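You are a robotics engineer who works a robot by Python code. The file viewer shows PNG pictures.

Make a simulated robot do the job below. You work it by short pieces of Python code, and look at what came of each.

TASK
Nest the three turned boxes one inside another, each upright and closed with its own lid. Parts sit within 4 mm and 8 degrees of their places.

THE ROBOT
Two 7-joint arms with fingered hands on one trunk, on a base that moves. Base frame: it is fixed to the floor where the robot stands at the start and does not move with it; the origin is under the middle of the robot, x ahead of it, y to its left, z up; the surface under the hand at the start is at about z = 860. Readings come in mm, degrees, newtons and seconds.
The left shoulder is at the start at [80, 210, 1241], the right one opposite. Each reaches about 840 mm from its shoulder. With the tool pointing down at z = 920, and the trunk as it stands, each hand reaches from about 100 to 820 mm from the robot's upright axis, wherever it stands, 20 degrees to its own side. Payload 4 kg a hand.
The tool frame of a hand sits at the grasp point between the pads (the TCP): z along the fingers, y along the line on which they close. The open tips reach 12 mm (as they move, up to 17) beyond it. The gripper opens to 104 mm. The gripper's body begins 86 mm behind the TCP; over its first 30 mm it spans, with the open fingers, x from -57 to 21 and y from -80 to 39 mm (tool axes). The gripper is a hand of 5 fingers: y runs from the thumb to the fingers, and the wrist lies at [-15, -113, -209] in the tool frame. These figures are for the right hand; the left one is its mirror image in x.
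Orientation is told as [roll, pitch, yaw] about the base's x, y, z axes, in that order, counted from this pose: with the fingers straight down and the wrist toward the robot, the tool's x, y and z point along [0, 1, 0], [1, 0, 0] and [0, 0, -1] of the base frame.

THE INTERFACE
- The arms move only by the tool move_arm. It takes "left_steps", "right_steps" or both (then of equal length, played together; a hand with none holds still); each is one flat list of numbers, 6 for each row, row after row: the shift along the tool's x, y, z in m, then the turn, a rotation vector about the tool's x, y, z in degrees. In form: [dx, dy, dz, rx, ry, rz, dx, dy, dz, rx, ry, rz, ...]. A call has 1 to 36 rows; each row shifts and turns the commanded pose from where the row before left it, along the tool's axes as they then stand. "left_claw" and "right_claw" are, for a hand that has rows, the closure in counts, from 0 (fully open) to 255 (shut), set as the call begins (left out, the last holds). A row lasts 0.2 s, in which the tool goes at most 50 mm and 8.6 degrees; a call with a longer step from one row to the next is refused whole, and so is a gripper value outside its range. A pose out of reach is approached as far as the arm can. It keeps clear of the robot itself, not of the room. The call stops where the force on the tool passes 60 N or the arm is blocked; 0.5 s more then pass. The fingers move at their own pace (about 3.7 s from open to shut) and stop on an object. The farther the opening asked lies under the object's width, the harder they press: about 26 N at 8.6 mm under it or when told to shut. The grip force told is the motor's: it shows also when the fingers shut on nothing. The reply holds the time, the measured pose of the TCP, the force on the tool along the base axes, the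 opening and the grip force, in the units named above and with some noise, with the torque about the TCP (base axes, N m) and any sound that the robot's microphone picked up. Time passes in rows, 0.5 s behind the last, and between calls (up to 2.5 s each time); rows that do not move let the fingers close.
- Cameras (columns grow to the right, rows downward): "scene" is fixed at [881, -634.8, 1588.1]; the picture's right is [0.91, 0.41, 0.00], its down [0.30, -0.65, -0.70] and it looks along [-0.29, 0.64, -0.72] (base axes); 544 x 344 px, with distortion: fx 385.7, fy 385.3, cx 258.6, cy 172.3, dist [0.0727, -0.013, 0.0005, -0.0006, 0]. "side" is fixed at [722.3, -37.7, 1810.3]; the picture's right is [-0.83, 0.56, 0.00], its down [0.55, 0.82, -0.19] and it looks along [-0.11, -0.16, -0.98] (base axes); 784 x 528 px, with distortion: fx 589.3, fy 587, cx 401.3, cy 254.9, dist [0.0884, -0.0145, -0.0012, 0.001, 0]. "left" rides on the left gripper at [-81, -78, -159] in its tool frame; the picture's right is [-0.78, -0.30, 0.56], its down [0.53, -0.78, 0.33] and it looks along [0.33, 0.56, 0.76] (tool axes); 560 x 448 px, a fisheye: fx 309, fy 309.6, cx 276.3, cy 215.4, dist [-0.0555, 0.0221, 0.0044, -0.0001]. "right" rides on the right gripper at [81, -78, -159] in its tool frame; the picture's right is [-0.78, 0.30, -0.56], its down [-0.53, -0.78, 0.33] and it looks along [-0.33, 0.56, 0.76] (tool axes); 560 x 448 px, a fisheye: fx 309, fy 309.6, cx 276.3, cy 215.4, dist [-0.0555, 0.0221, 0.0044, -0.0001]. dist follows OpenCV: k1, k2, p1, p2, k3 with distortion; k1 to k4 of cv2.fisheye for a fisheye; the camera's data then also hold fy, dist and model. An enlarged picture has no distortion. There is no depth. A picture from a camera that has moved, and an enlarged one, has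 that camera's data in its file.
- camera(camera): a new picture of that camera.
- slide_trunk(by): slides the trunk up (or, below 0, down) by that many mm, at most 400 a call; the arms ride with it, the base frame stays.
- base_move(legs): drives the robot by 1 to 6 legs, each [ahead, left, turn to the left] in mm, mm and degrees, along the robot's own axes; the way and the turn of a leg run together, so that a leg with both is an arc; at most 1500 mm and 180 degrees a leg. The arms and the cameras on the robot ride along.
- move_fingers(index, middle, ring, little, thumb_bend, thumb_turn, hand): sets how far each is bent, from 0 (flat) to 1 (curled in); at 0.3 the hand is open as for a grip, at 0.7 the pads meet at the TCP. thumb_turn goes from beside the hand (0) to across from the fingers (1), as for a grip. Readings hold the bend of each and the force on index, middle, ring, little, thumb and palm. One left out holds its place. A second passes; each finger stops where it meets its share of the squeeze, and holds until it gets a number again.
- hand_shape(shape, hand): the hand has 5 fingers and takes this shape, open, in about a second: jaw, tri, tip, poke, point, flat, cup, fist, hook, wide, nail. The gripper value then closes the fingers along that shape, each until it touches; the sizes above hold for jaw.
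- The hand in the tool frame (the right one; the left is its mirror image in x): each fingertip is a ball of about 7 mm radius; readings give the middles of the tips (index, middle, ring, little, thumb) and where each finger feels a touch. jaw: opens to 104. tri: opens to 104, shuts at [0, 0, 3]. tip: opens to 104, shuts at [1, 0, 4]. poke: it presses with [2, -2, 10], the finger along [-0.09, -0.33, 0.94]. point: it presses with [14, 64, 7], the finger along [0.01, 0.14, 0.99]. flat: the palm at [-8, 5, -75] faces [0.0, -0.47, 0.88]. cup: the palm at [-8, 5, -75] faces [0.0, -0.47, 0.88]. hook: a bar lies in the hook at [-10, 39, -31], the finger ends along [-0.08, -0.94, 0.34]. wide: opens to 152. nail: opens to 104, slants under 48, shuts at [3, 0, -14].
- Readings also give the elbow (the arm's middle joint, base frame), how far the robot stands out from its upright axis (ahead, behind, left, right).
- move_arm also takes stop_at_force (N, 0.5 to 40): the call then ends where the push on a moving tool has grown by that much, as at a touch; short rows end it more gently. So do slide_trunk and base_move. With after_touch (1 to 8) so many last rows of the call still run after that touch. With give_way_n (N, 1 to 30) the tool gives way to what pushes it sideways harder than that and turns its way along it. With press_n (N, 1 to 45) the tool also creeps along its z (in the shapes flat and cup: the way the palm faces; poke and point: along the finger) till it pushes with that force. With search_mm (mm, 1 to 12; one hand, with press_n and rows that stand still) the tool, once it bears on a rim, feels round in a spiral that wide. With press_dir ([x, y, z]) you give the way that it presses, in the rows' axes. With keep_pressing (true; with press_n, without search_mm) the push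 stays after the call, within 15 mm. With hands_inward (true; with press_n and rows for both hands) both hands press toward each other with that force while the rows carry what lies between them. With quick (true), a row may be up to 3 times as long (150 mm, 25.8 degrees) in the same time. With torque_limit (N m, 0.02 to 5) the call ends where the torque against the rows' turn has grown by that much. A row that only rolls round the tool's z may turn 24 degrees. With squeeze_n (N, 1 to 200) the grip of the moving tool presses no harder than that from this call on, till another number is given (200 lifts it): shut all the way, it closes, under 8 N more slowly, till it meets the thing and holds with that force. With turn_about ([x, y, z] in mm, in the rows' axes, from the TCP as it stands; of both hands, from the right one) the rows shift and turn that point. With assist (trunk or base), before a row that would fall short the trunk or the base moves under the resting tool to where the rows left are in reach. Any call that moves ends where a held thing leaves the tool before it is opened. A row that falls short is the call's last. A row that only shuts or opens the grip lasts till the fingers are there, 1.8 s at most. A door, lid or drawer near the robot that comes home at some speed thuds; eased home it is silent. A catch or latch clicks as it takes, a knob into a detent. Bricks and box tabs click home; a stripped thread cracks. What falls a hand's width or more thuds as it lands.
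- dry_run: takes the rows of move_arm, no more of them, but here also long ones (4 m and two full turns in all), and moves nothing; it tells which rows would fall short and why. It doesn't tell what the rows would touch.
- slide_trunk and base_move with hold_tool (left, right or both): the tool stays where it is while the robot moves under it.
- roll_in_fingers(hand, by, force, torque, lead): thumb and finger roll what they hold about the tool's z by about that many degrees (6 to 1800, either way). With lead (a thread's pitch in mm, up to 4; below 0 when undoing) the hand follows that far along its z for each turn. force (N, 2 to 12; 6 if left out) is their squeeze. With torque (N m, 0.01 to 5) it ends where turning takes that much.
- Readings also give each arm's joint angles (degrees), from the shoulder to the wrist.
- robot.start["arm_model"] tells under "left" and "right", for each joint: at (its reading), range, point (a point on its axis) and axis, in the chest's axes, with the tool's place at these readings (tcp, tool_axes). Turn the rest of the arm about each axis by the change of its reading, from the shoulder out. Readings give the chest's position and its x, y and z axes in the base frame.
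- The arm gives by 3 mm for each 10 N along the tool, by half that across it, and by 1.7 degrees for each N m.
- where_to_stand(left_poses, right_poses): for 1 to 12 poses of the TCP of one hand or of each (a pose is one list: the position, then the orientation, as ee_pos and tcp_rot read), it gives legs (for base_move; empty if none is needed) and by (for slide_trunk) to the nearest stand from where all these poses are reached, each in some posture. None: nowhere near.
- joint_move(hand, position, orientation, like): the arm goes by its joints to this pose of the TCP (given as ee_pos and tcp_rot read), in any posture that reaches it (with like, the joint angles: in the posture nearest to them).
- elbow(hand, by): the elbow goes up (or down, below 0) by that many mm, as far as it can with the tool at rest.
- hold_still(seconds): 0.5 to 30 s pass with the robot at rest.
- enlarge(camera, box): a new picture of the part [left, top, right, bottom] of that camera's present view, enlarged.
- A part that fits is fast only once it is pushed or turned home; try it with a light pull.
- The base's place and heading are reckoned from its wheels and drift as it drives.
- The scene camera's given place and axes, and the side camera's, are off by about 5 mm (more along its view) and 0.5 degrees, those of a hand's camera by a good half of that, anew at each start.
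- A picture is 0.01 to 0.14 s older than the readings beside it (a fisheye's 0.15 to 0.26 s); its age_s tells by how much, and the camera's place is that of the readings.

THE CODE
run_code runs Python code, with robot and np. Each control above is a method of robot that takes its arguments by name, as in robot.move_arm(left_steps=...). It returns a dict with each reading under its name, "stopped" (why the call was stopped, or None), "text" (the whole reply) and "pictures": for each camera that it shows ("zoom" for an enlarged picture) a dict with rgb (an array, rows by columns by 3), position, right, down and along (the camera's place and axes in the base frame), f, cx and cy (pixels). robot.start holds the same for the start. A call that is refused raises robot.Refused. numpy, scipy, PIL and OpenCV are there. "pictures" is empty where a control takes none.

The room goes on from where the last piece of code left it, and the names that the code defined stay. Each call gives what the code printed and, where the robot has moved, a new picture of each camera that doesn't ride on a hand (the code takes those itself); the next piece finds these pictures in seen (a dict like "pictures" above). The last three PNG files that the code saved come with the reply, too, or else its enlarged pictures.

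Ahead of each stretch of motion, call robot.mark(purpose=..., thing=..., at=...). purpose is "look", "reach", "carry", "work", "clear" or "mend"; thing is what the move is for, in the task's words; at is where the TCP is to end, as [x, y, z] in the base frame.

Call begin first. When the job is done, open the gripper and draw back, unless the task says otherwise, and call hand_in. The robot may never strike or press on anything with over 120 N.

Request:
begin()

```text
The code runs in /workdir/runs/start0.
clock: 0.0
left_ee_pos: [576.8, 146.5, 1154.9]
left_tcp_rot: [0.0, 0.2, 0.0]
left_contact_force: [-1.0, 0.3, -0.1]
left_wrist_torque: [0.01, 0.02, 0.01]
left_opening: 103.6
left_grip_force: 0.0
left_shape: jaw
left_bend: [0.3, 0.3, 0.3, 0.3, 0.3, 0.97]
left_finger forces: [0.0, 0.0, 0.0, 0.0, 0.0, 0.1]
left_fingertips: [[-5.8, 58.5, 2.4], [11.1, 58.5, 4.2], [27.8, 59.9, 0.3], [42.6, 57.0, -18.7], [-0.6, -58.9, 2.1]]
left_joint angles: [-29.1, 69.5, 30.9, 88.4, -34.7, -108.2, -17.8]
left_elbow: [314.7, 64.0, 1121.0]
right_ee_pos: [495.7, -354.8, 1132.0]
right_tcp_rot: [0.1, 0.0, 0.0]
right_contact_force: [-0.8, -0.5, 0.5]
right_wrist_torque: [0.02, 0.04, -0.03]
right_opening: 103.3
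right_grip_force: 0.1
right_shape: jaw
right_bend: [0.3, 0.3, 0.3, 0.3, 0.3, 0.97]
right_finger forces: [0.0, 0.0, 0.0, 0.0, 0.0, 0.0]
right_fingertips: [[6.1, 57.7, 2.2], [-11.0, 58.9, 3.6], [-28.3, 57.9, 0.5], [-43.1, 56.7, -19.3], [-0.4, -58.6, 1.5]]
right_joint angles: [52.0, 62.4, -30.7, 100.3, 46.4, -109.8, 7.7]
right_elbow: [230.8, -419.7, 1085.6]
trunk travel left (down, up): [-616.0, 224.0]
robot x, y, heading: [-2.4, 0.8, 0.2]
stands out: [653.0, 270.0, 296.0, 488.0]
chest position: [3.4, -0.7, 1240.0]
chest axes: [[1.0, 0.0, -0.0029], [0.0, 1.0, 0.0012], [0.0029, -0.0012, 1.0]]
at 0 s; pictures: scene, side
```

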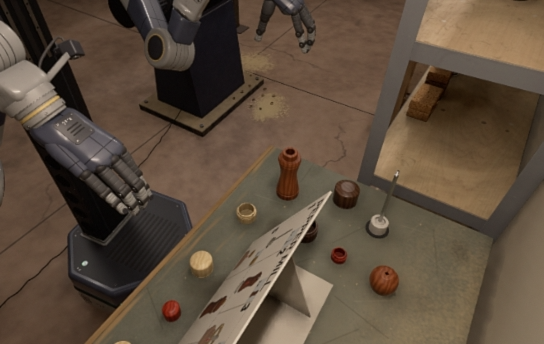

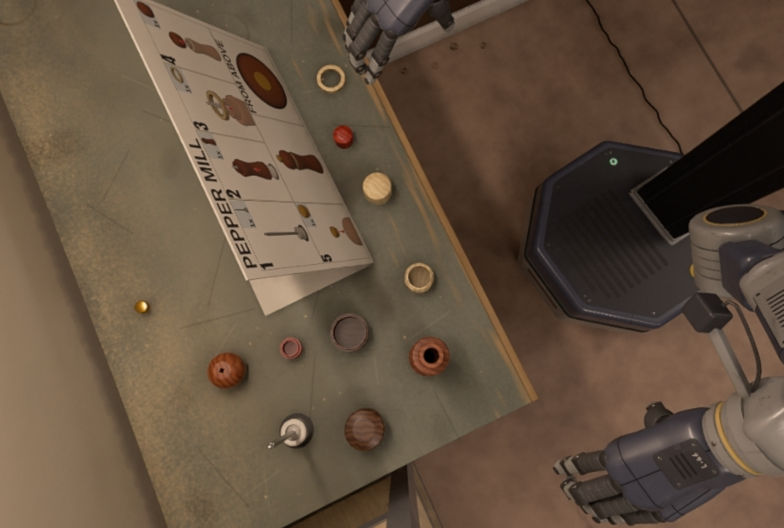

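```python
import cv2, pickle
from PIL import Image
print(robot.start.keys())
print({k:(v if k!='rgb' else v.shape) for k,v in robot.start['pictures']['side'].items()})
def zoom(cam, box, name=None):
    r=robot.enlarge(camera=cam, box=box)
    p=r['pictures']['zoom']
    if name: Image.fromarray(p['rgb']).save(name)
    return p
z1=zoom('side',[260,230,470,470],'z1.png')
z2=zoom('side',[290,50,440,220],'z2.png')
z3=zoom('scene',[140,130,420,344],'z3.png')
print({k:(v if k!='rgb' else v.shape) for k,v in z1.items()})
print(robot.start['arm_model'])
```

```text
dict_keys(['stopped', 'text', 'clock', 'left_ee_pos', 'left_tcp_rot', 'left_contact_force', 'left_wrist_torque', 'left_opening', 'left_grip_force', 'left_shape', 'left_bend', 'left_finger forces', 'left_fingertips', 'left_joint angles', 'left_elbow', 'right_ee_pos', 'right_tcp_rot', 'right_contact_force', 'right_wrist_torque', 'right_opening', 'right_grip_force', 'right_shape', 'right_bend', 'right_finger forces', 'right_fingertips', 'right_joint angles', 'right_elbow', 'trunk travel left (down, up)', 'robot x, y, heading', 'stands out', 'chest position', 'chest axes', 'pictures', 'arm_model'])
{'position': array([ 722.3,  -37.7, 1810.3]), 'right': array([-0.8317,  0.5553,  0.    ]), 'down': array([ 0.5453,  0.8166, -0.1892]), 'along': array([-0.1051, -0.1573, -0.9819]), 'f': 589.3, 'cx': 401.3, 'cy': 254.9, 'fy': 587.0, 'dist': array([ 0.0884, -0.0145, -0.0012,  0.001 ,  0.    ]), 'model': 'radial', 'age_s': 0.104, 'rgb': (528, 784, 3)}
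{'position': array([ 722.3,  -37.7, 1810.3]), 'right': array([-0.8317,  0.5553,  0.    ]), 'down': array([ 0.5453,  0.8166, -0.1892]), 'along': array([-0.1051, -0.1573, -0.9819]), 'f': 1300.9, 'cx': 471.5, 'cy': 55.0, 'age_s': 0.104, 'rgb': (527, 784, 3)}
{'left': {'at': [-29.07, 69.54, 30.87, 88.44, -34.65, -108.17, -17.78], 'range': [[-107.0, 107.0], [-66.0, 124.0], [-147.0, 147.0], [2.0, 147.0], [-164.0, 164.0], [-115.0, 115.0], [-172.0, 172.0]], 'point': [[76.2, 211.5, 70.1], [76.4, 211.4, 0.1], [150.2, 170.4, -31.1], [312.2, 68.7, -120.0], [347.1, 105.9, -36.3], [455.5, 165.3, 126.0], [497.9, 165.2, 70.3]], 'axis': [[-0.0029, 0.0012, 1.0], [-0.4859, -0.874, -0.0004], [-0.8199, 0.4557, 0.3466], [-0.2617, -0.8368, 0.481], [-0.5314, -0.2911, -0.7955], [0.2428, -0.952, 0.1861], [-0.6055, 0.0012, 0.7959]], 'slides': [False, False, False, False, False, False, False], 'tcp': [569.9, 150.0, -82.7], 'tool_axes': [[0.0001, 1.0, -0.0014], [1.0, -0.0001, 0.0046], [0.0046, -0.0014, -1.0]]}, 'right': {'at': [52.02, 62.4, -30.71, 100.3, 46.44, -109.78, 7.66], 'range': [[-107.0, 107.0], [-66.0, 124.0], [-147.0, 147.0], [2.0, 147.0], [-164.0, 164.0], [-115.0, 115.0], [-172.0, 172.0]], 'point': [[76.2, -208.5, 70.6], [76.4, -208.6, 0.6], [125.6, -271.5, -40.9], [227.5, -418.3, -153.0], [266.0, -392.4, -66.6], [375.7, -366.7, 103.5], [418.0, -366.8, 47.8]], 'axis': [[0.0029, -0.0012, -1.0], [-0.7882, -0.6154, -0.0016], [0.5467, -0.6991, -0.4609], [-0.5334, -0.715, 0.4519], [0.5373, 0.1262, 0.8339], [0.1058, -0.991, 0.0819], [0.6055, -0.0011, -0.7958]], 'slides': [False, False, False, False, False, False, False], 'tcp': [490.1, -352.0, -105.2], 'tool_axes': [[0.0002, 1.0, -0.0012], [1.0, -0.0002, 0.0047], [0.0047, -0.0012, -1.0]]}}
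at 0 s; pictures: z1.png, z2.png, z3.png
```

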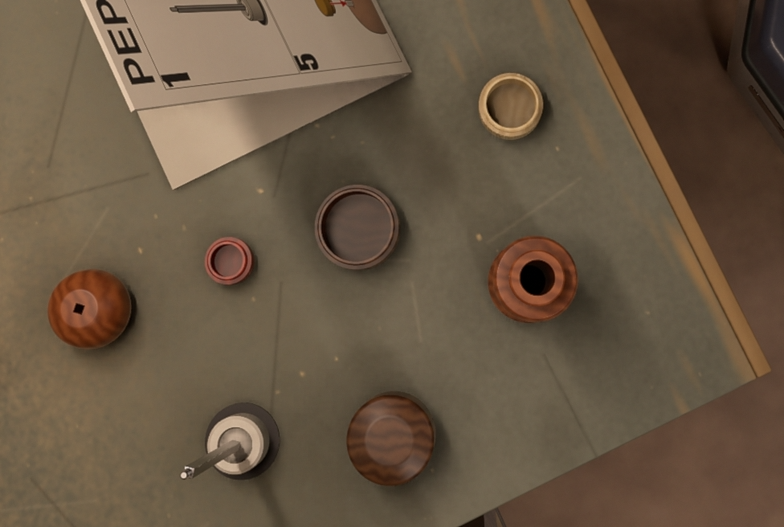

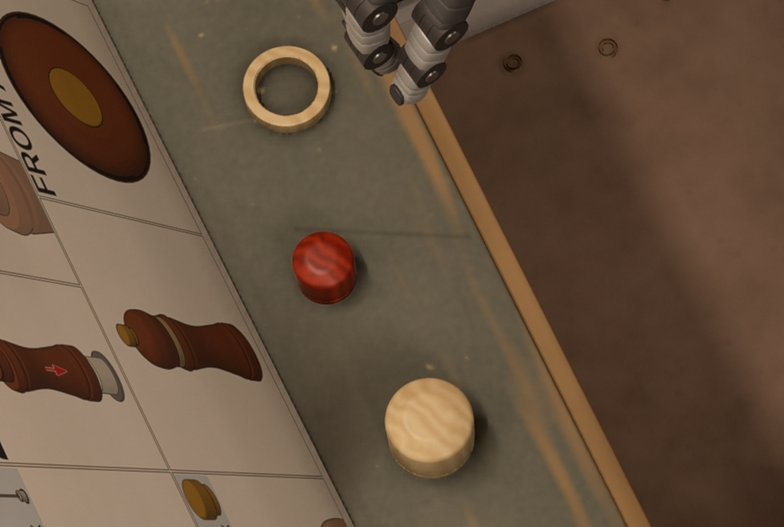

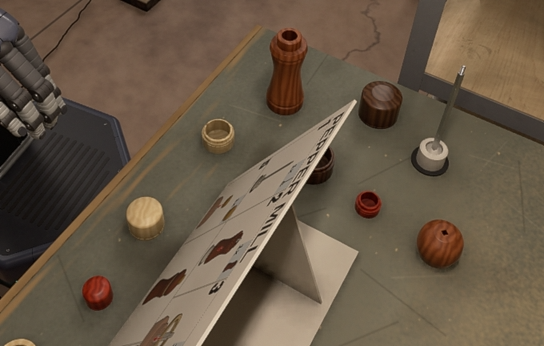

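```python
side_px={'sb':(291,348),'mb':(419,277),'lb':(349,332),'sl':(343,136),'ml':(377,187),'ll':(365,429)}
scene_px={'sb':(339,255),'mb':(246,212),'lb':(308,232),'sl':(171,310),'ml':(201,263),'ll':(347,193)}
Z={}
for k,(u,v) in side_px.items():
    Z['side',k]=zoom('side',[u-45,v-30,u+45,v+30])
for k,(u,v) in scene_px.items():
    Z['scene',k]=zoom('scene',[u-38,v-24,u+38,v+24])
def mosaic(ims,n):
    h=max(i.shape[0] for i in ims); w=max(i.shape[1] for i in ims)
    rows=(len(ims)+n-1)//n
    M=np.zeros((rows*h,n*w,3),np.uint8)
    for j,i in enumerate(ims):
        M[(j//n)*h:(j//n)*h+i.shape[0],(j%n)*w:(j%n)*w+i.shape[1]]=i
    return M
Image.fromarray(mosaic([Z['side',k]['rgb'][:,130:660] for k in side_px],3)).save('a.png')
Image.fromarray(mosaic([Z['scene',k]['rgb'] for k in side_px],3)).save('b.png')
for k,p in Z.items(): print(k,p['f'],p['cx'],p['cy'],p['rgb'].shape)
```

```text
('side', 'sb') 5167.7 1354.2 -552.5 (527, 784, 3)
('side', 'mb') 5142.3 237.8 69.9 (527, 784, 3)
('side', 'lb') 5147.0 847.6 -411.0 (527, 784, 3)
('side', 'sl') 5156.6 900.0 1301.6 (527, 784, 3)
('side', 'ml') 5137.5 603.2 855.9 (527, 784, 3)
('side', 'll') 5161.3 708.4 -1256.0 (527, 784, 3)
('scene', 'sb') 2787.6 -304.9 -421.2 (346, 544, 3)
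('scene', 'mb') 2763.6 361.8 -111.3 (346, 544, 3)
('scene', 'lb') 2772.6 -81.8 -255.0 (346, 544, 3)
('scene', 'sl') 2799.8 898.6 -813.9 (346, 544, 3)
('scene', 'ml') 2781.5 684.1 -477.4 (346, 544, 3)
('scene', 'll') 2783.4 -362.4 23.5 (346, 544, 3)
at 0 s; pictures: a.png, b.png
```

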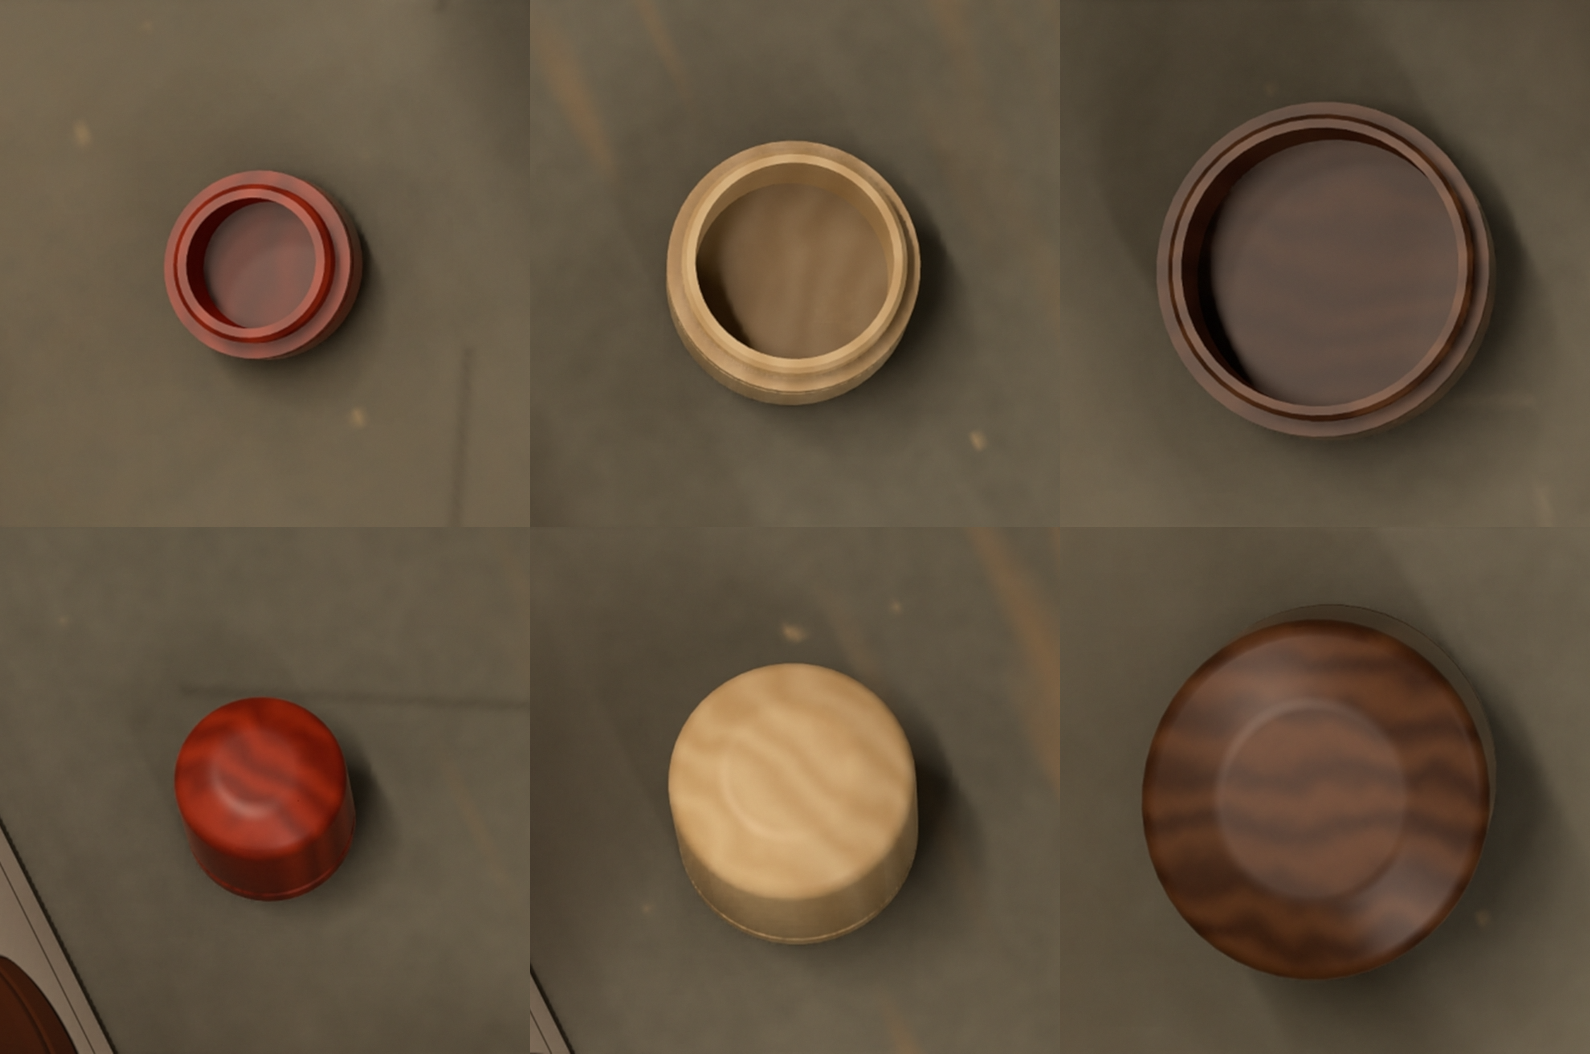

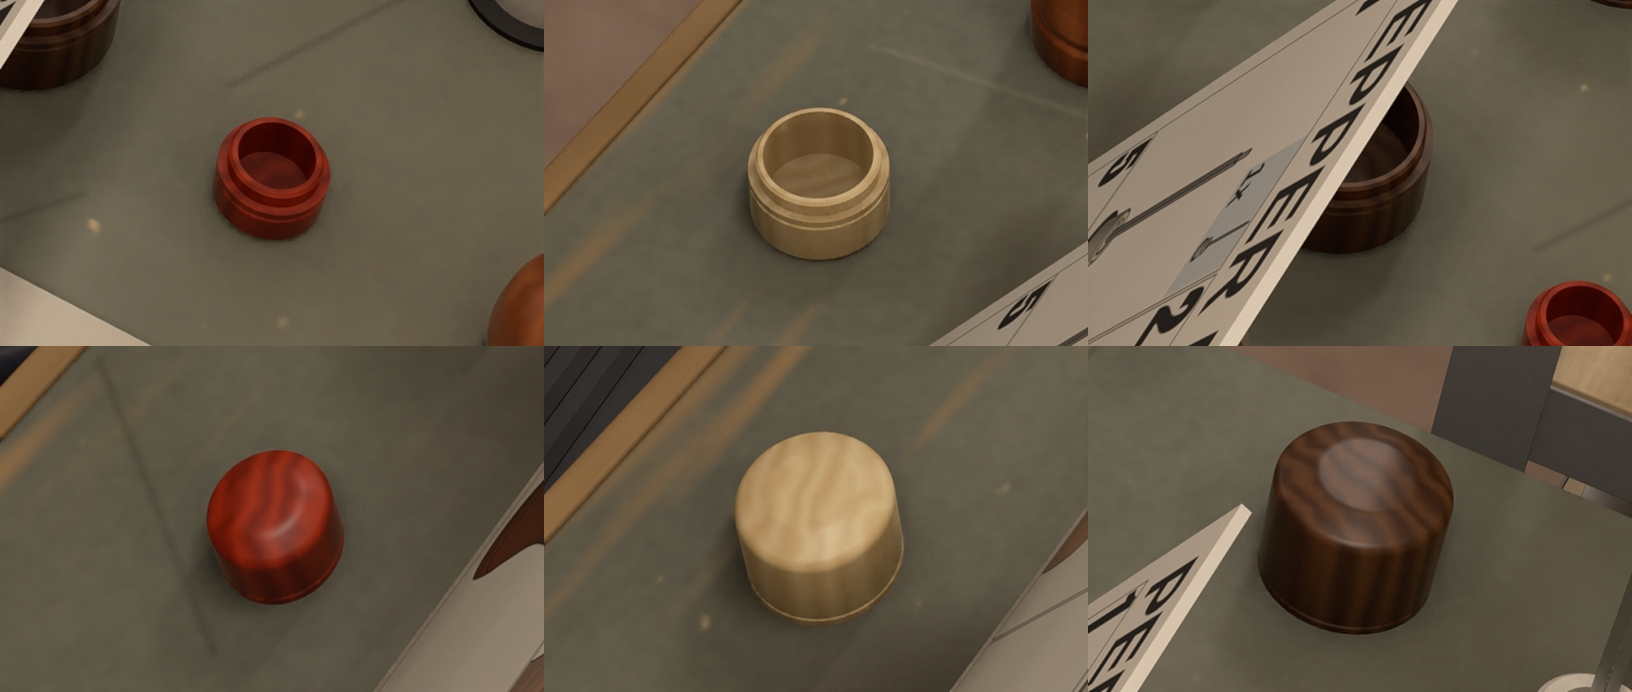

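```python
def ray(p,u,v):
    if 'dist' in p and p.get('dist') is not None:
        K=np.array([[p['f'],0,p['cx']],[0,p['fy'],p['cy']],[0,0,1.]])
        pt=np.array([[[u,v]]],float)
        if p['model']=='radial': x,y=cv2.undistortPoints(pt,K,np.array(p['dist'],float))[0,0]
        else: x,y=cv2.fisheye.undistortPoints(pt,K,np.array(p['dist'],float))[0,0]
    else:
        x=(u-p['cx'])/p['f']; y=(v-p['cy'])/p['f']
    d=x*np.array(p['right'])+y*np.array(p['down'])+np.array(p['along'])
    return np.array(p['position'],float),d/np.linalg.norm(d)
def onz(p,u,v,z):
    o,d=ray(p,u,v); return o+d*(z-o[2])/d[2]
def tri(rs):
    A=np.zeros((3,3));b=np.zeros(3)
    for o,d in rs:
        M=np.eye(3)-np.outer(d,d);A+=M;b+=M@o
    x=np.linalg.solve(A,b)
    return x,[np.linalg.norm(np.cross(x-o,d)) for o,d in rs]
def proj(p,X):
    X=np.atleast_2d(X)-np.array(p['position'])
    c=np.stack([X@np.array(p['right']),X@np.array(p['down']),X@np.array(p['along'])],1)
    if p.get('dist') is not None:
        K=np.array([[p['f'],0,p['cx']],[0,p['fy'],p['cy']],[0,0,1.]])
        if p['model']=='radial': return cv2.projectPoints(c,np.zeros(3),np.zeros(3),K,np.array(p['dist'],float))[0][:,0]
        return cv2.fisheye.projectPoints(c[None],np.zeros(3),np.zeros(3),K,np.array(p['dist'],float))[0][0]
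    return np.stack([p['cx']+p['f']*c[:,0]/c[:,2],p['cy']+p['f']*c[:,1]/c[:,2]],1)
np.set_printoptions(precision=2,suppress=True,linewidth=160)
a={'sb':((251+130,262),(277,155)),'mb':((793-530+130,260),(818-544,155)),'sl':((259+130,770-527),(269,503-346)),'ml':((791-530+130,776-527),(814-544,493-346)),'ll':((1311-1060+130,798-527),(1364-1088,474-346))}
for k,(s,c) in a.items():
    print(k,tri([ray(Z['side',k],*s),ray(Z['scene',k],*c)]))
print(onz(Z['side','lb'],1320-1060+130,267,888))
H0={}
for h in ['left','right']:
    H0[h]=robot.camera(camera=h)['pictures'][h]
    print({k:(v if k!='rgb' else v.shape) for k,v in H0[h].items()})
Image.fromarray(cv2.resize(mosaic([H0['left']['rgb'],H0['right']['rgb']],2),None,fx=1.5,fy=1.5,interpolation=cv2.INTER_CUBIC)).save('a.png')
```

```text
sb (array([ 849.39, -158.56,  889.17]), [np.float64(1.9515177688646288), np.float64(1.9515177688645766)])
mb (array([ 622.86, -139.16,  893.75]), [np.float64(2.6516195337324477), np.float64(2.651619533732307)])
sl (array([ 594.53, -405.81,  893.07]), [np.float64(3.3527973329563983), np.float64(3.35279733295619)])
ml (array([ 597.04, -298.7 ,  901.32]), [np.float64(2.921903414971772), np.float64(2.921903414972001)])
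ll (array([817.96,   5.  , 914.64]), [np.float64(1.6324094639148161), np.float64(1.6324094639149462)])
[ 759.56 -128.48  888.  ]
{'position': array([ 498.6,   66. , 1314.3]), 'right': array([-0.3 , -0.78, -0.56]), 'down': array([-0.78,  0.53, -0.33]), 'along': array([ 0.55,  0.34, -0.76]), 'f': 309.0, 'cx': 276.3, 'cy': 215.4, 'fy': 309.6, 'dist': array([-0.06,  0.02,  0.  , -0.  ]), 'model': 'fisheye', 'age_s': 0.207, 'rgb': (448, 560, 3)}
{'position': array([ 418.5, -273.5, 1291.4]), 'right': array([ 0.3 , -0.78,  0.56]), 'down': array([-0.78, -0.53, -0.33]), 'along': array([ 0.55, -0.33, -0.76]), 'f': 309.0, 'cx': 276.3, 'cy': 215.4, 'fy': 309.6, 'dist': array([-0.06,  0.02,  0.  , -0.  ]), 'model': 'fisheye', 'age_s': 0.164, 'rgb': (448, 560, 3)}
at 0 s; pictures: a.png
```

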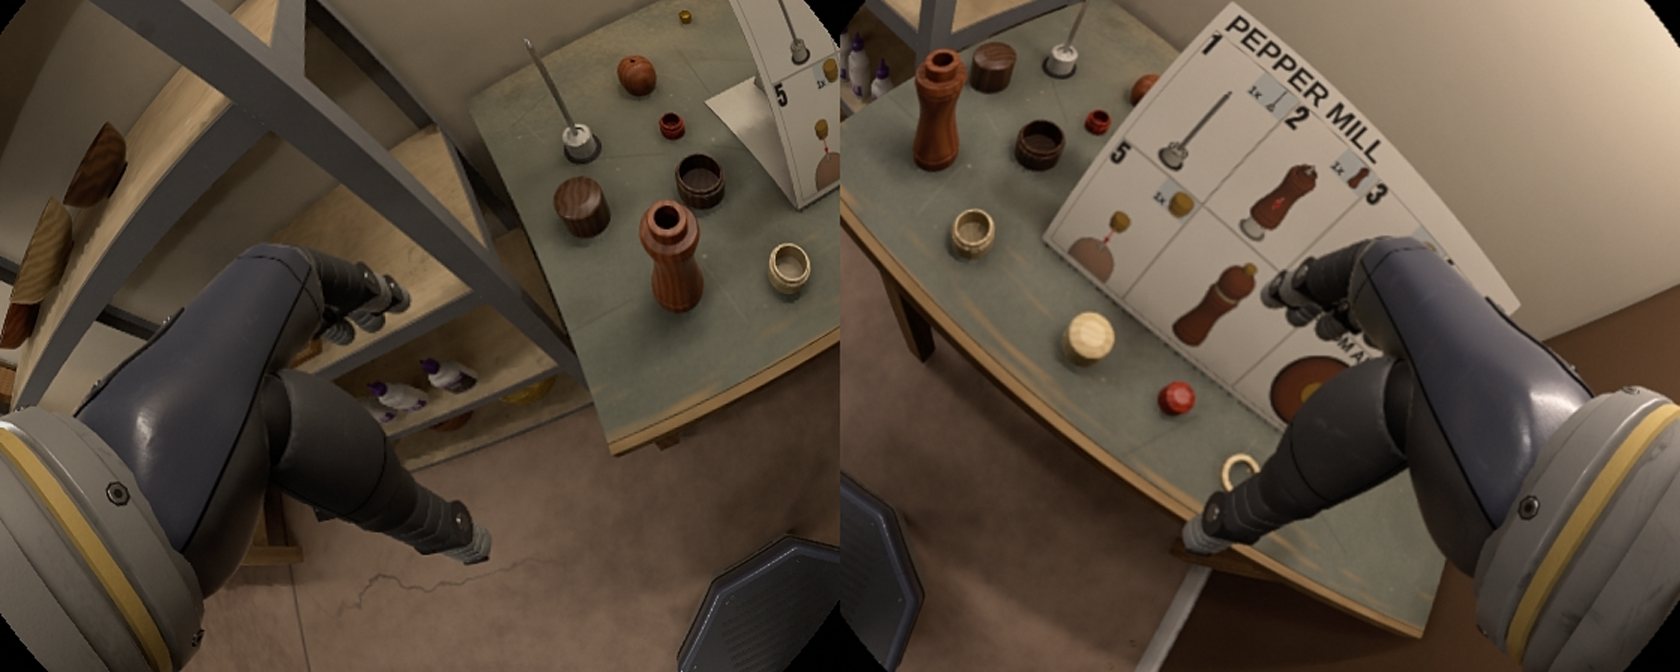

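```python
lp={'sb':(672,125),'mb':(790,267),'lb':(700,180),'ll':(581,206)}
rp={'sb':(1098,122),'mb':(972,234),'lb':(1040,144),'ll':(993,66),'sl':(1177,398),'ml':(1088,338)}
for k,(u,v) in lp.items():
    u/=1.5;v/=1.5
    Z['left',k]=zoom('left',[int(u-40),int(v-32),int(u+40),int(v+32)])
for k,(u,v) in rp.items():
    u=u/1.5-560;v/=1.5
    Z['right',k]=zoom('right',[int(u-40),int(v-32),int(u+40),int(v+32)])
Image.fromarray(mosaic([Z['left',k]['rgb'] for k in lp],2)).save('a.png')
Image.fromarray(mosaic([Z['right',k]['rgb'] for k in rp],3)).save('b.png')
for k,p in Z.items():
    if k[0] in('left','right'): print(k,{a:(v if a!='rgb' else v.shape) for a,v in p.items()})
```

```text
Traceback (most recent call last):
  File "code4", line 6, in <module>
    Z['left',k]=zoom('left',[int(u-40),int(v-32),int(u+40),int(v+32)])
                ~~~~^^^^^^^^^^^^^^^^^^^^^^^^^^^^^^^^^^^^^^^^^^^^^^^^^^
  File "code1", line 7, in zoom
    r=robot.enlarge(camera=cam, box=box)
Refused: 566 is not a number from 0 to 560
at 0 s; pictures: 019_zoom.png
```

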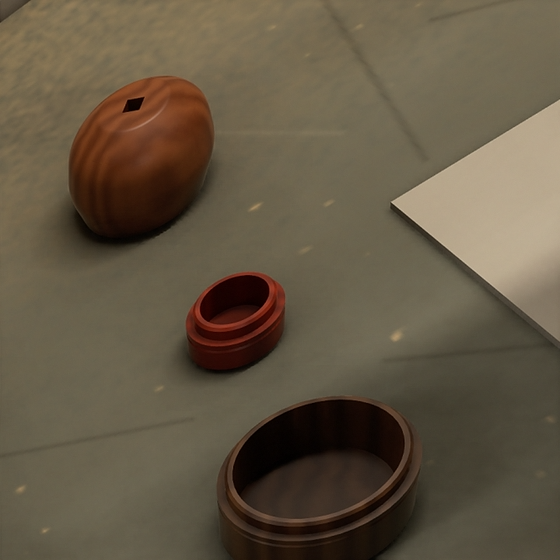

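```python
SZ={'left':(560,448),'right':(560,448),'side':(784,528),'scene':(544,344)}
def zc(cam,u,v,hw,hh=None):
    hh=hh or hw; W,H=SZ[cam]
    return zoom(cam,[int(max(0,u-hw)),int(max(0,v-hh)),int(min(W,u+hw)),int(min(H,v+hh))])
for k,(u,v) in lp.items():
    Z['left',k]=zc('left',u/1.5,v/1.5,28)
for k,(u,v) in rp.items():
    Z['right',k]=zc('right',u/1.5-560,v/1.5,28)
Image.fromarray(mosaic([Z['left',k]['rgb'] for k in lp],2)).save('a.png')
Image.fromarray(mosaic([Z['right',k]['rgb'] for k in rp],3)).save('b.png')
np.set_printoptions(precision=4)
for k,p in Z.items():
    if k[0] in('left','right'): print(k,{a:(v if a!='rgb' else v.shape) for a,v in p.items()})
np.set_printoptions(precision=2)
```

```text
('left', 'sb') {'position': array([ 498.6,   66. , 1314.3]), 'right': array([-0.2958, -0.7757, -0.5575]), 'down': array([-0.7779,  0.5343, -0.3307]), 'along': array([ 0.5544,  0.3358, -0.7615]), 'f': 1574.7, 'cx': -842.3, 'cy': 1147.2, 'age_s': 0.207, 'rgb': (560, 560, 3)}
('left', 'mb') {'position': array([ 498.6,   66. , 1314.3]), 'right': array([-0.2958, -0.7757, -0.5575]), 'down': array([-0.7779,  0.5343, -0.3307]), 'along': array([ 0.5544,  0.3358, -0.7615]), 'f': 1217.0, 'cx': -1099.0, 'cy': 498.1, 'age_s': 0.207, 'rgb': (560, 560, 3)}
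('left', 'lb') {'position': array([ 498.6,   66. , 1314.3]), 'right': array([-0.2958, -0.7757, -0.5575]), 'down': array([-0.7779,  0.5343, -0.3307]), 'along': array([ 0.5544,  0.3358, -0.7615]), 'f': 1578.6, 'cx': -946.7, 'cy': 902.6, 'age_s': 0.207, 'rgb': (560, 560, 3)}
('left', 'll') {'position': array([ 498.6,   66. , 1314.3]), 'right': array([-0.2958, -0.7757, -0.5575]), 'down': array([-0.7779,  0.5343, -0.3307]), 'along': array([ 0.5544,  0.3358, -0.7615]), 'f': 2089.0, 'cx': -547.6, 'cy': 867.3, 'age_s': 0.207, 'rgb': (560, 560, 3)}
('right', 'sb') {'position': array([ 418.5, -273.5, 1291.4]), 'right': array([ 0.2972, -0.7758,  0.5567]), 'down': array([-0.7777, -0.5349, -0.3303]), 'along': array([ 0.554 , -0.3348, -0.7622]), 'f': 2058.2, 'cx': 1091.7, 'cy': 1320.2, 'age_s': 0.164, 'rgb': (560, 560, 3)}
('right', 'mb') {'position': array([ 418.5, -273.5, 1291.4]), 'right': array([ 0.2972, -0.7758,  0.5567]), 'down': array([-0.7777, -0.5349, -0.3303]), 'along': array([ 0.554 , -0.3348, -0.7622]), 'f': 1736.1, 'cx': 1572.0, 'cy': 695.9, 'age_s': 0.164, 'rgb': (560, 560, 3)}
('right', 'lb') {'position': array([ 418.5, -273.5, 1291.4]), 'right': array([ 0.2972, -0.7758,  0.5567]), 'down': array([-0.7777, -0.5349, -0.3303]), 'along': array([ 0.554 , -0.3348, -0.7622]), 'f': 1902.0, 'cx': 1339.0, 'cy': 1163.1, 'age_s': 0.164, 'rgb': (560, 560, 3)}
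('right', 'll') {'position': array([ 418.5, -273.5, 1291.4]), 'right': array([ 0.2972, -0.7758,  0.5567]), 'down': array([-0.7777, -0.5349, -0.3303]), 'along': array([ 0.554 , -0.3348, -0.7622]), 'f': 1350.7, 'cx': 1334.0, 'cy': 1315.0, 'age_s': 0.164, 'rgb': (560, 560, 3)}
('right', 'sl') {'position': array([ 418.5, -273.5, 1291.4]), 'right': array([ 0.2972, -0.7758,  0.5567]), 'down': array([-0.7777, -0.5349, -0.3303]), 'along': array([ 0.554 , -0.3348, -0.7622]), 'f': 2089.0, 'cx': 648.5, 'cy': -69.3, 'age_s': 0.164, 'rgb': (560, 560, 3)}
('right', 'ml') {'position': array([ 418.5, -273.5, 1291.4]), 'right': array([ 0.2972, -0.7758,  0.5567]), 'down': array([-0.7777, -0.5349, -0.3303]), 'along': array([ 0.554 , -0.3348, -0.7622]), 'f': 2089.0, 'cx': 1084.8, 'cy': 208.9, 'age_s': 0.164, 'rgb': (560, 560, 3)}
at 0 s; pictures: a.png, b.png
```

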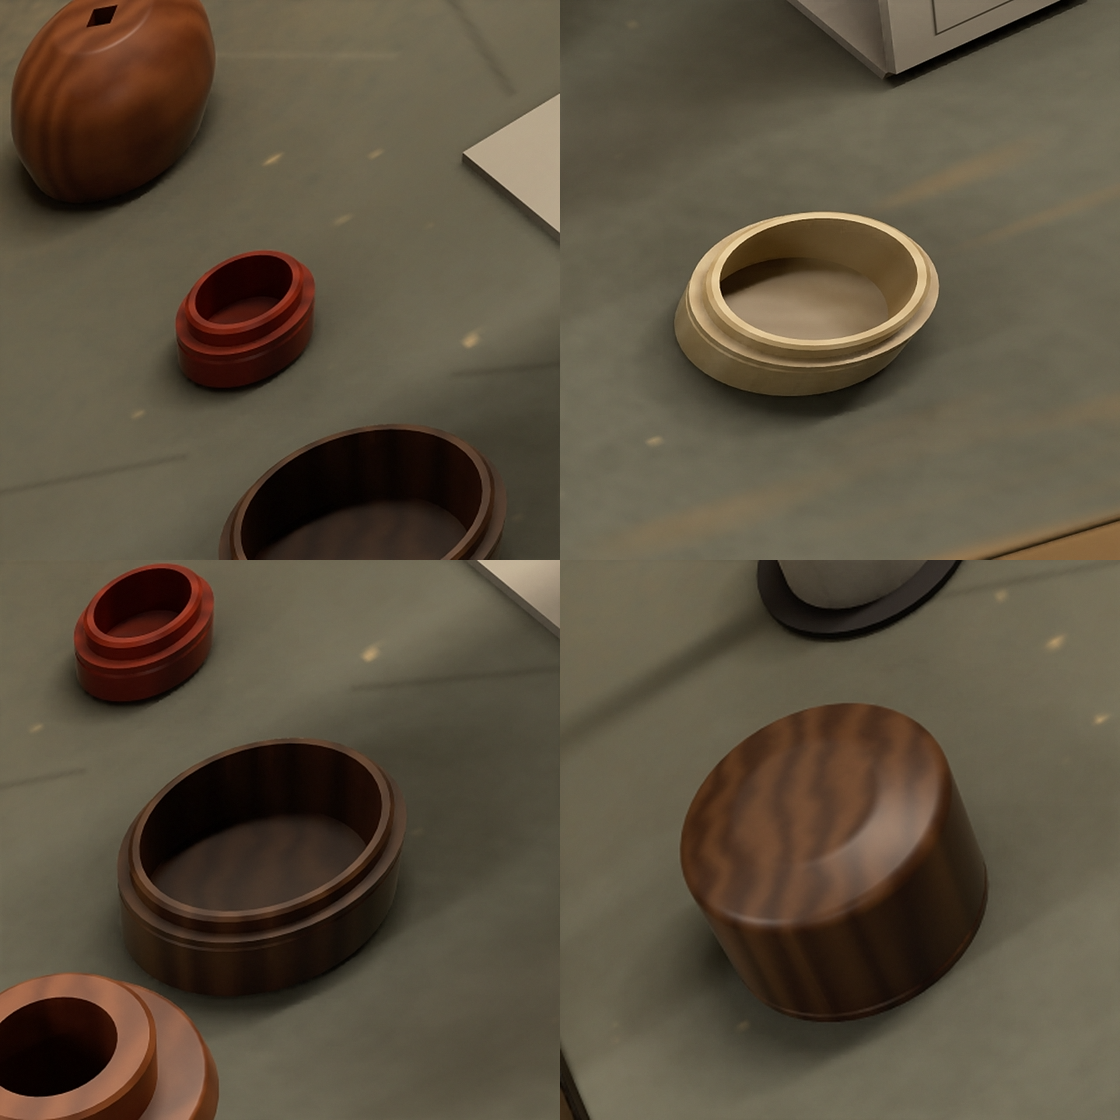

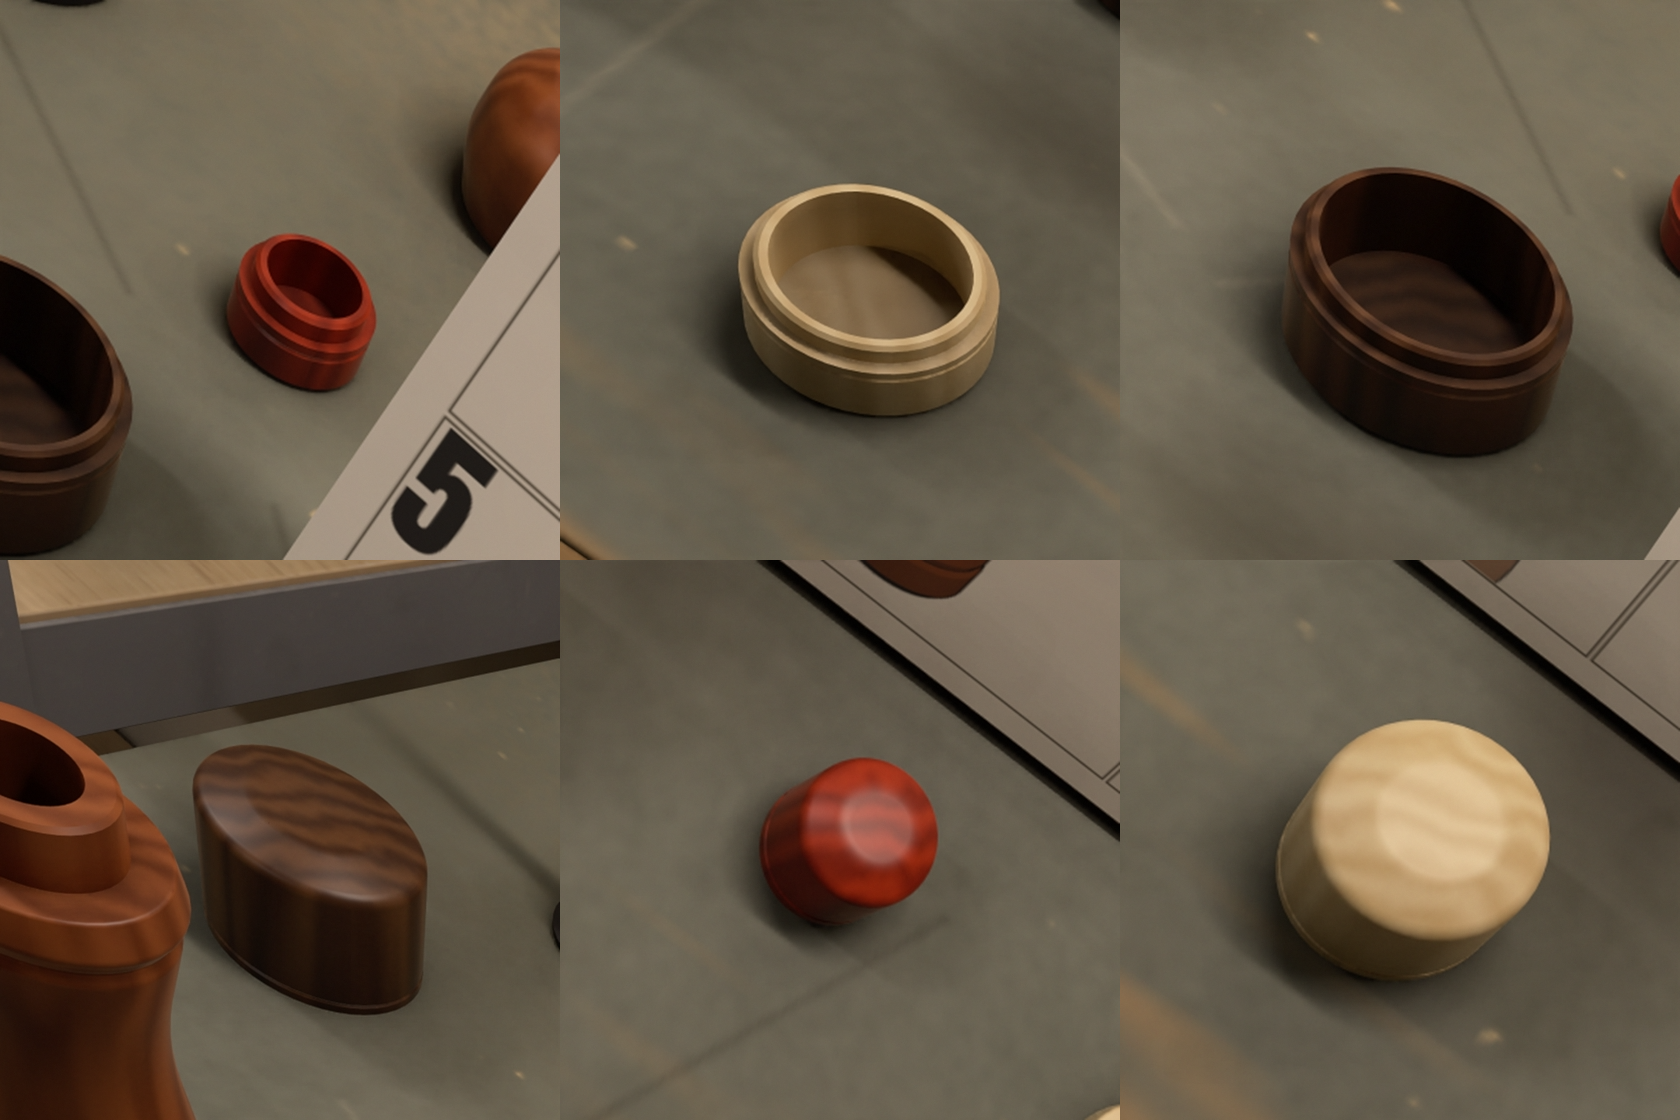

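```python
from scipy.optimize import least_squares
from scipy.spatial.transform import Rotation as Rot
from scipy import ndimage as ndi
obs={}
for k,(s,c) in a.items(): obs['side',k]=s; obs['scene',k]=c
obs['side','lb']=(390,267)
obs.update({('left','sb'):(244,290),('left','mb'):(259,279),('left','lb'):(261,267),
('right','sb'):(315,278),('right','mb'):(311,265),('right','lb'):(318,263),('right','sl'):(318,267),('right','ml'):(321,261)})
cams=['side','scene','left','right']; names=list(side_px)
def adj(p,c):
    q=dict(p); R=Rot.from_rotvec(np.radians(c[3:])).as_matrix()
    q['position']=np.array(p['position'])+c[:3]
    for n in('right','down','along'): q[n]=R@np.array(p[n])
    return q
sig={'side':(4,.4),'scene':(4,.4),'left':(2.2,.22),'right':(2.2,.22)}
def res(x):
    C=x[:24].reshape(4,6);P=x[24:].reshape(6,3);r=[]
    for (c,k),uv in obs.items():
        r+=list((proj(adj(Z[c,k],C[cams.index(c)]),P[names.index(k)])[0]-uv)/2)
    for i,c in enumerate(cams): r+=list(C[i,:3]/sig[c][0])+list(C[i,3:]/sig[c][1])
    return np.array(r)
P0=np.array([[849,-158,889],[623,-139,893],[760,-128,895],[594,-405,893],[597,-298,901],[818,5,914.]])
s=least_squares(res,np.r_[np.zeros(24),P0.ravel()])
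C0=s.x[:24].reshape(4,6);P1=s.x[24:].reshape(6,3)
print(C0,P1,s.fun)
def circ(c,r,z,n=72,R=None):
    t=np.linspace(0,2*np.pi,n,endpoint=False)
    L=np.stack([r*np.cos(t),r*np.sin(t),np.full(n,z)],1)
    if R is not None: L=L@R.T
    return L+np.array(c)
def draw(p,circles,col=(0,255,0),gain=1.0):
    im=np.ascontiguousarray((255*(p['rgb']/255.)**(1/gain)).astype(np.uint8))
    for X in circles:
        for u,v in proj(p,X):
            if abs(u)<5000 and abs(v)<5000: cv2.circle(im,(int(round(u*8)),int(round(v*8))),7,col,-1,cv2.LINE_AA,3)
    return im
```

```text
[[-1.28  0.85 -0.67  0.2   0.11  0.37]
 [-1.2  -2.03  1.81 -0.16  0.16  0.16]
 [ 1.09 -0.4  -0.48 -0.02  0.04 -0.02]
 [-0.34  0.76  0.13  0.07 -0.04 -0.03]] [[ 846.45 -155.09  879.7 ]
 [ 617.29 -137.13  885.93]
 [ 756.82 -124.01  890.68]
 [ 590.01 -406.46  885.23]
 [ 592.23 -298.48  894.08]
 [ 813.91    9.58  906.35]] [-0.17  0.26  0.31 -0.02  0.28  0.61 -0.56  0.12 -0.08  0.19 -0.03 -0.15 -0.3  -0.29  0.01  0.06  0.06 -0.06  0.16  0.01  0.24 -0.7   0.93  0.25  0.12 -0.45
 -0.92  0.12 -0.24 -0.24  0.15  0.12  0.36 -0.01  0.14  0.2  -0.43 -0.11 -0.32  0.21 -0.17  0.5   0.26  0.92 -0.3  -0.51  0.45 -0.39  0.41  0.41  0.5  -0.18
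 -0.22 -0.11  0.16 -0.1  -0.16  0.34  0.06  0.33 -0.18 -0.12]
at 0 s; pictures: none, as the robot has not moved
```

```python
ZA={k:adj(p,C0[cams.index(k[0])]) for k,p in Z.items()}
def edge_search(p,X,T,w=5,sm=1.0):
    # X points, T tangents (3D); returns found pixel, normal, strength
    uv=proj(p,X); t=proj(p,X+T*0.2)-uv; t/=np.linalg.norm(t,axis=1)[:,None]; n=np.stack([t[:,1],-t[:,0]],1)
    if '_g' not in p: p['_g']=ndi.gaussian_filter(np.sqrt(p['rgb'].astype(float)+4)*16,(sm,sm,0))
    s=np.arange(-w,w+.01,.25); pts=uv[:,None]+s[None,:,None]*n[:,None]
    v=np.stack([ndi.map_coordinates(p['_g'][...,c],[pts[...,1],pts[...,0]],order=1,mode='nearest') for c in range(3)],-1)
    g=np.linalg.norm(ndi.gaussian_filter1d(v,2,axis=1,order=1),axis=2)*4
    i=(g*(1-0.3*(s/w)**2)).argmax(1); H,W=p['rgb'].shape[:2]
    ok=(i>0)&(i<len(s)-1)&(uv[:,0]>2)&(uv[:,0]<W-3)&(uv[:,1]>2)&(uv[:,1]<H-3)
    return uv+s[i][:,None]*n,n,g[np.arange(len(i)),i]*ok
def cpts(c,r,z,t,R=None):
    L=np.stack([r*np.cos(t),r*np.sin(t),np.zeros_like(t)+z],1);T=np.stack([-np.sin(t),np.cos(t),0*t],1)
    if R is not None: L=L@R.T;T=T@R.T
    return L+c,T
def arcs(p,c,kind,R=None):
    d=np.array(p['position'])-c
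    if R is not None: d=R.T@d
    a0=np.arctan2(d[1],d[0])
    if kind=='all': return a0+np.radians(np.arange(0,360,6.))
    if kind=='near': return a0+np.radians(np.arange(-78,79,5.))
    if kind=='far': return a0+np.radians(np.arange(100,261,5.))
    if kind=='wide': return a0+np.radians(np.arange(-110,111,5.))
def sil(p,c,r,z0,z1,R=None):
    d=np.array(p['position'])-c
    if R is None: R=np.eye(3)
    d=R.T@d
    a0=np.arctan2(d[1],d[0]);D=np.hypot(d[0],d[1]);da=np.arccos(min(1,r/D))
    zs=np.linspace(z0,z1,10)
    L=np.array([[r*np.cos(a0+s*da),r*np.sin(a0+s*da),z] for s in(-1,1) for z in zs])
    return L@R.T+c,np.tile(R[:,2],(20,1))
def model(kind,g,p,c,R=None):
    if kind=='b':
        f=[cpts(c,g['ri'],g['h'],arcs(p,c,'all',R),R),cpts(c,g['R'],0,arcs(p,c,'near',R),R),cpts(c,g['R'],g['hs'],arcs(p,c,'wide',R),R),sil(p,c,g['R'],2,g['hs']-2,R)]
    else:
        f=[cpts(c,g['R'],0,arcs(p,c,'near',R),R),cpts(c,g['R']-0.2,g['hs'],arcs(p,c,'far',R),R),sil(p,c,g['R'],3,g['hs']-3,R)]
    return np.vstack([x[0] for x in f]),np.vstack([x[1] for x in f])
G={'sb':dict(R=17,ri=11.7,h=19.7,hs=14),'mb':dict(R=22.8,ri=17.7,h=26,hs=20),'lb':dict(R=30,ri=24.9,h=30.7,hs=25),
   'sl':dict(R=17,hs=22),'ml':dict(R=22.8,hs=31),'ll':dict(R=30,hs=42)}
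POS={k:np.r_[P1[i,:2],860.] for i,k in enumerate(names)}
def crop(im,uv,hw=190):
    u,v=map(int,uv); im=cv2.copyMakeBorder(im,hw,hw,hw,hw,0); return im[v:v+2*hw,u:u+2*hw]
def show(ks,fn):
    ims=[]
    for k in ks:
        for c in cams:
            if (c,k) in ZA:
                p=ZA[c,k]; ims.append(crop(draw(p,[model(k[1],G[k],p,POS[k])[0]],gain=1.5),proj(p,POS[k]+[0,0,15])[0]))
            else: ims.append(np.zeros((10,10,3),np.uint8))
    Image.fromarray(mosaic(ims,4)).save(fn)
show(names[:3],'a.png');show(names[3:],'b.png')
```

```text
at 0 s; pictures: a.png, b.png
```

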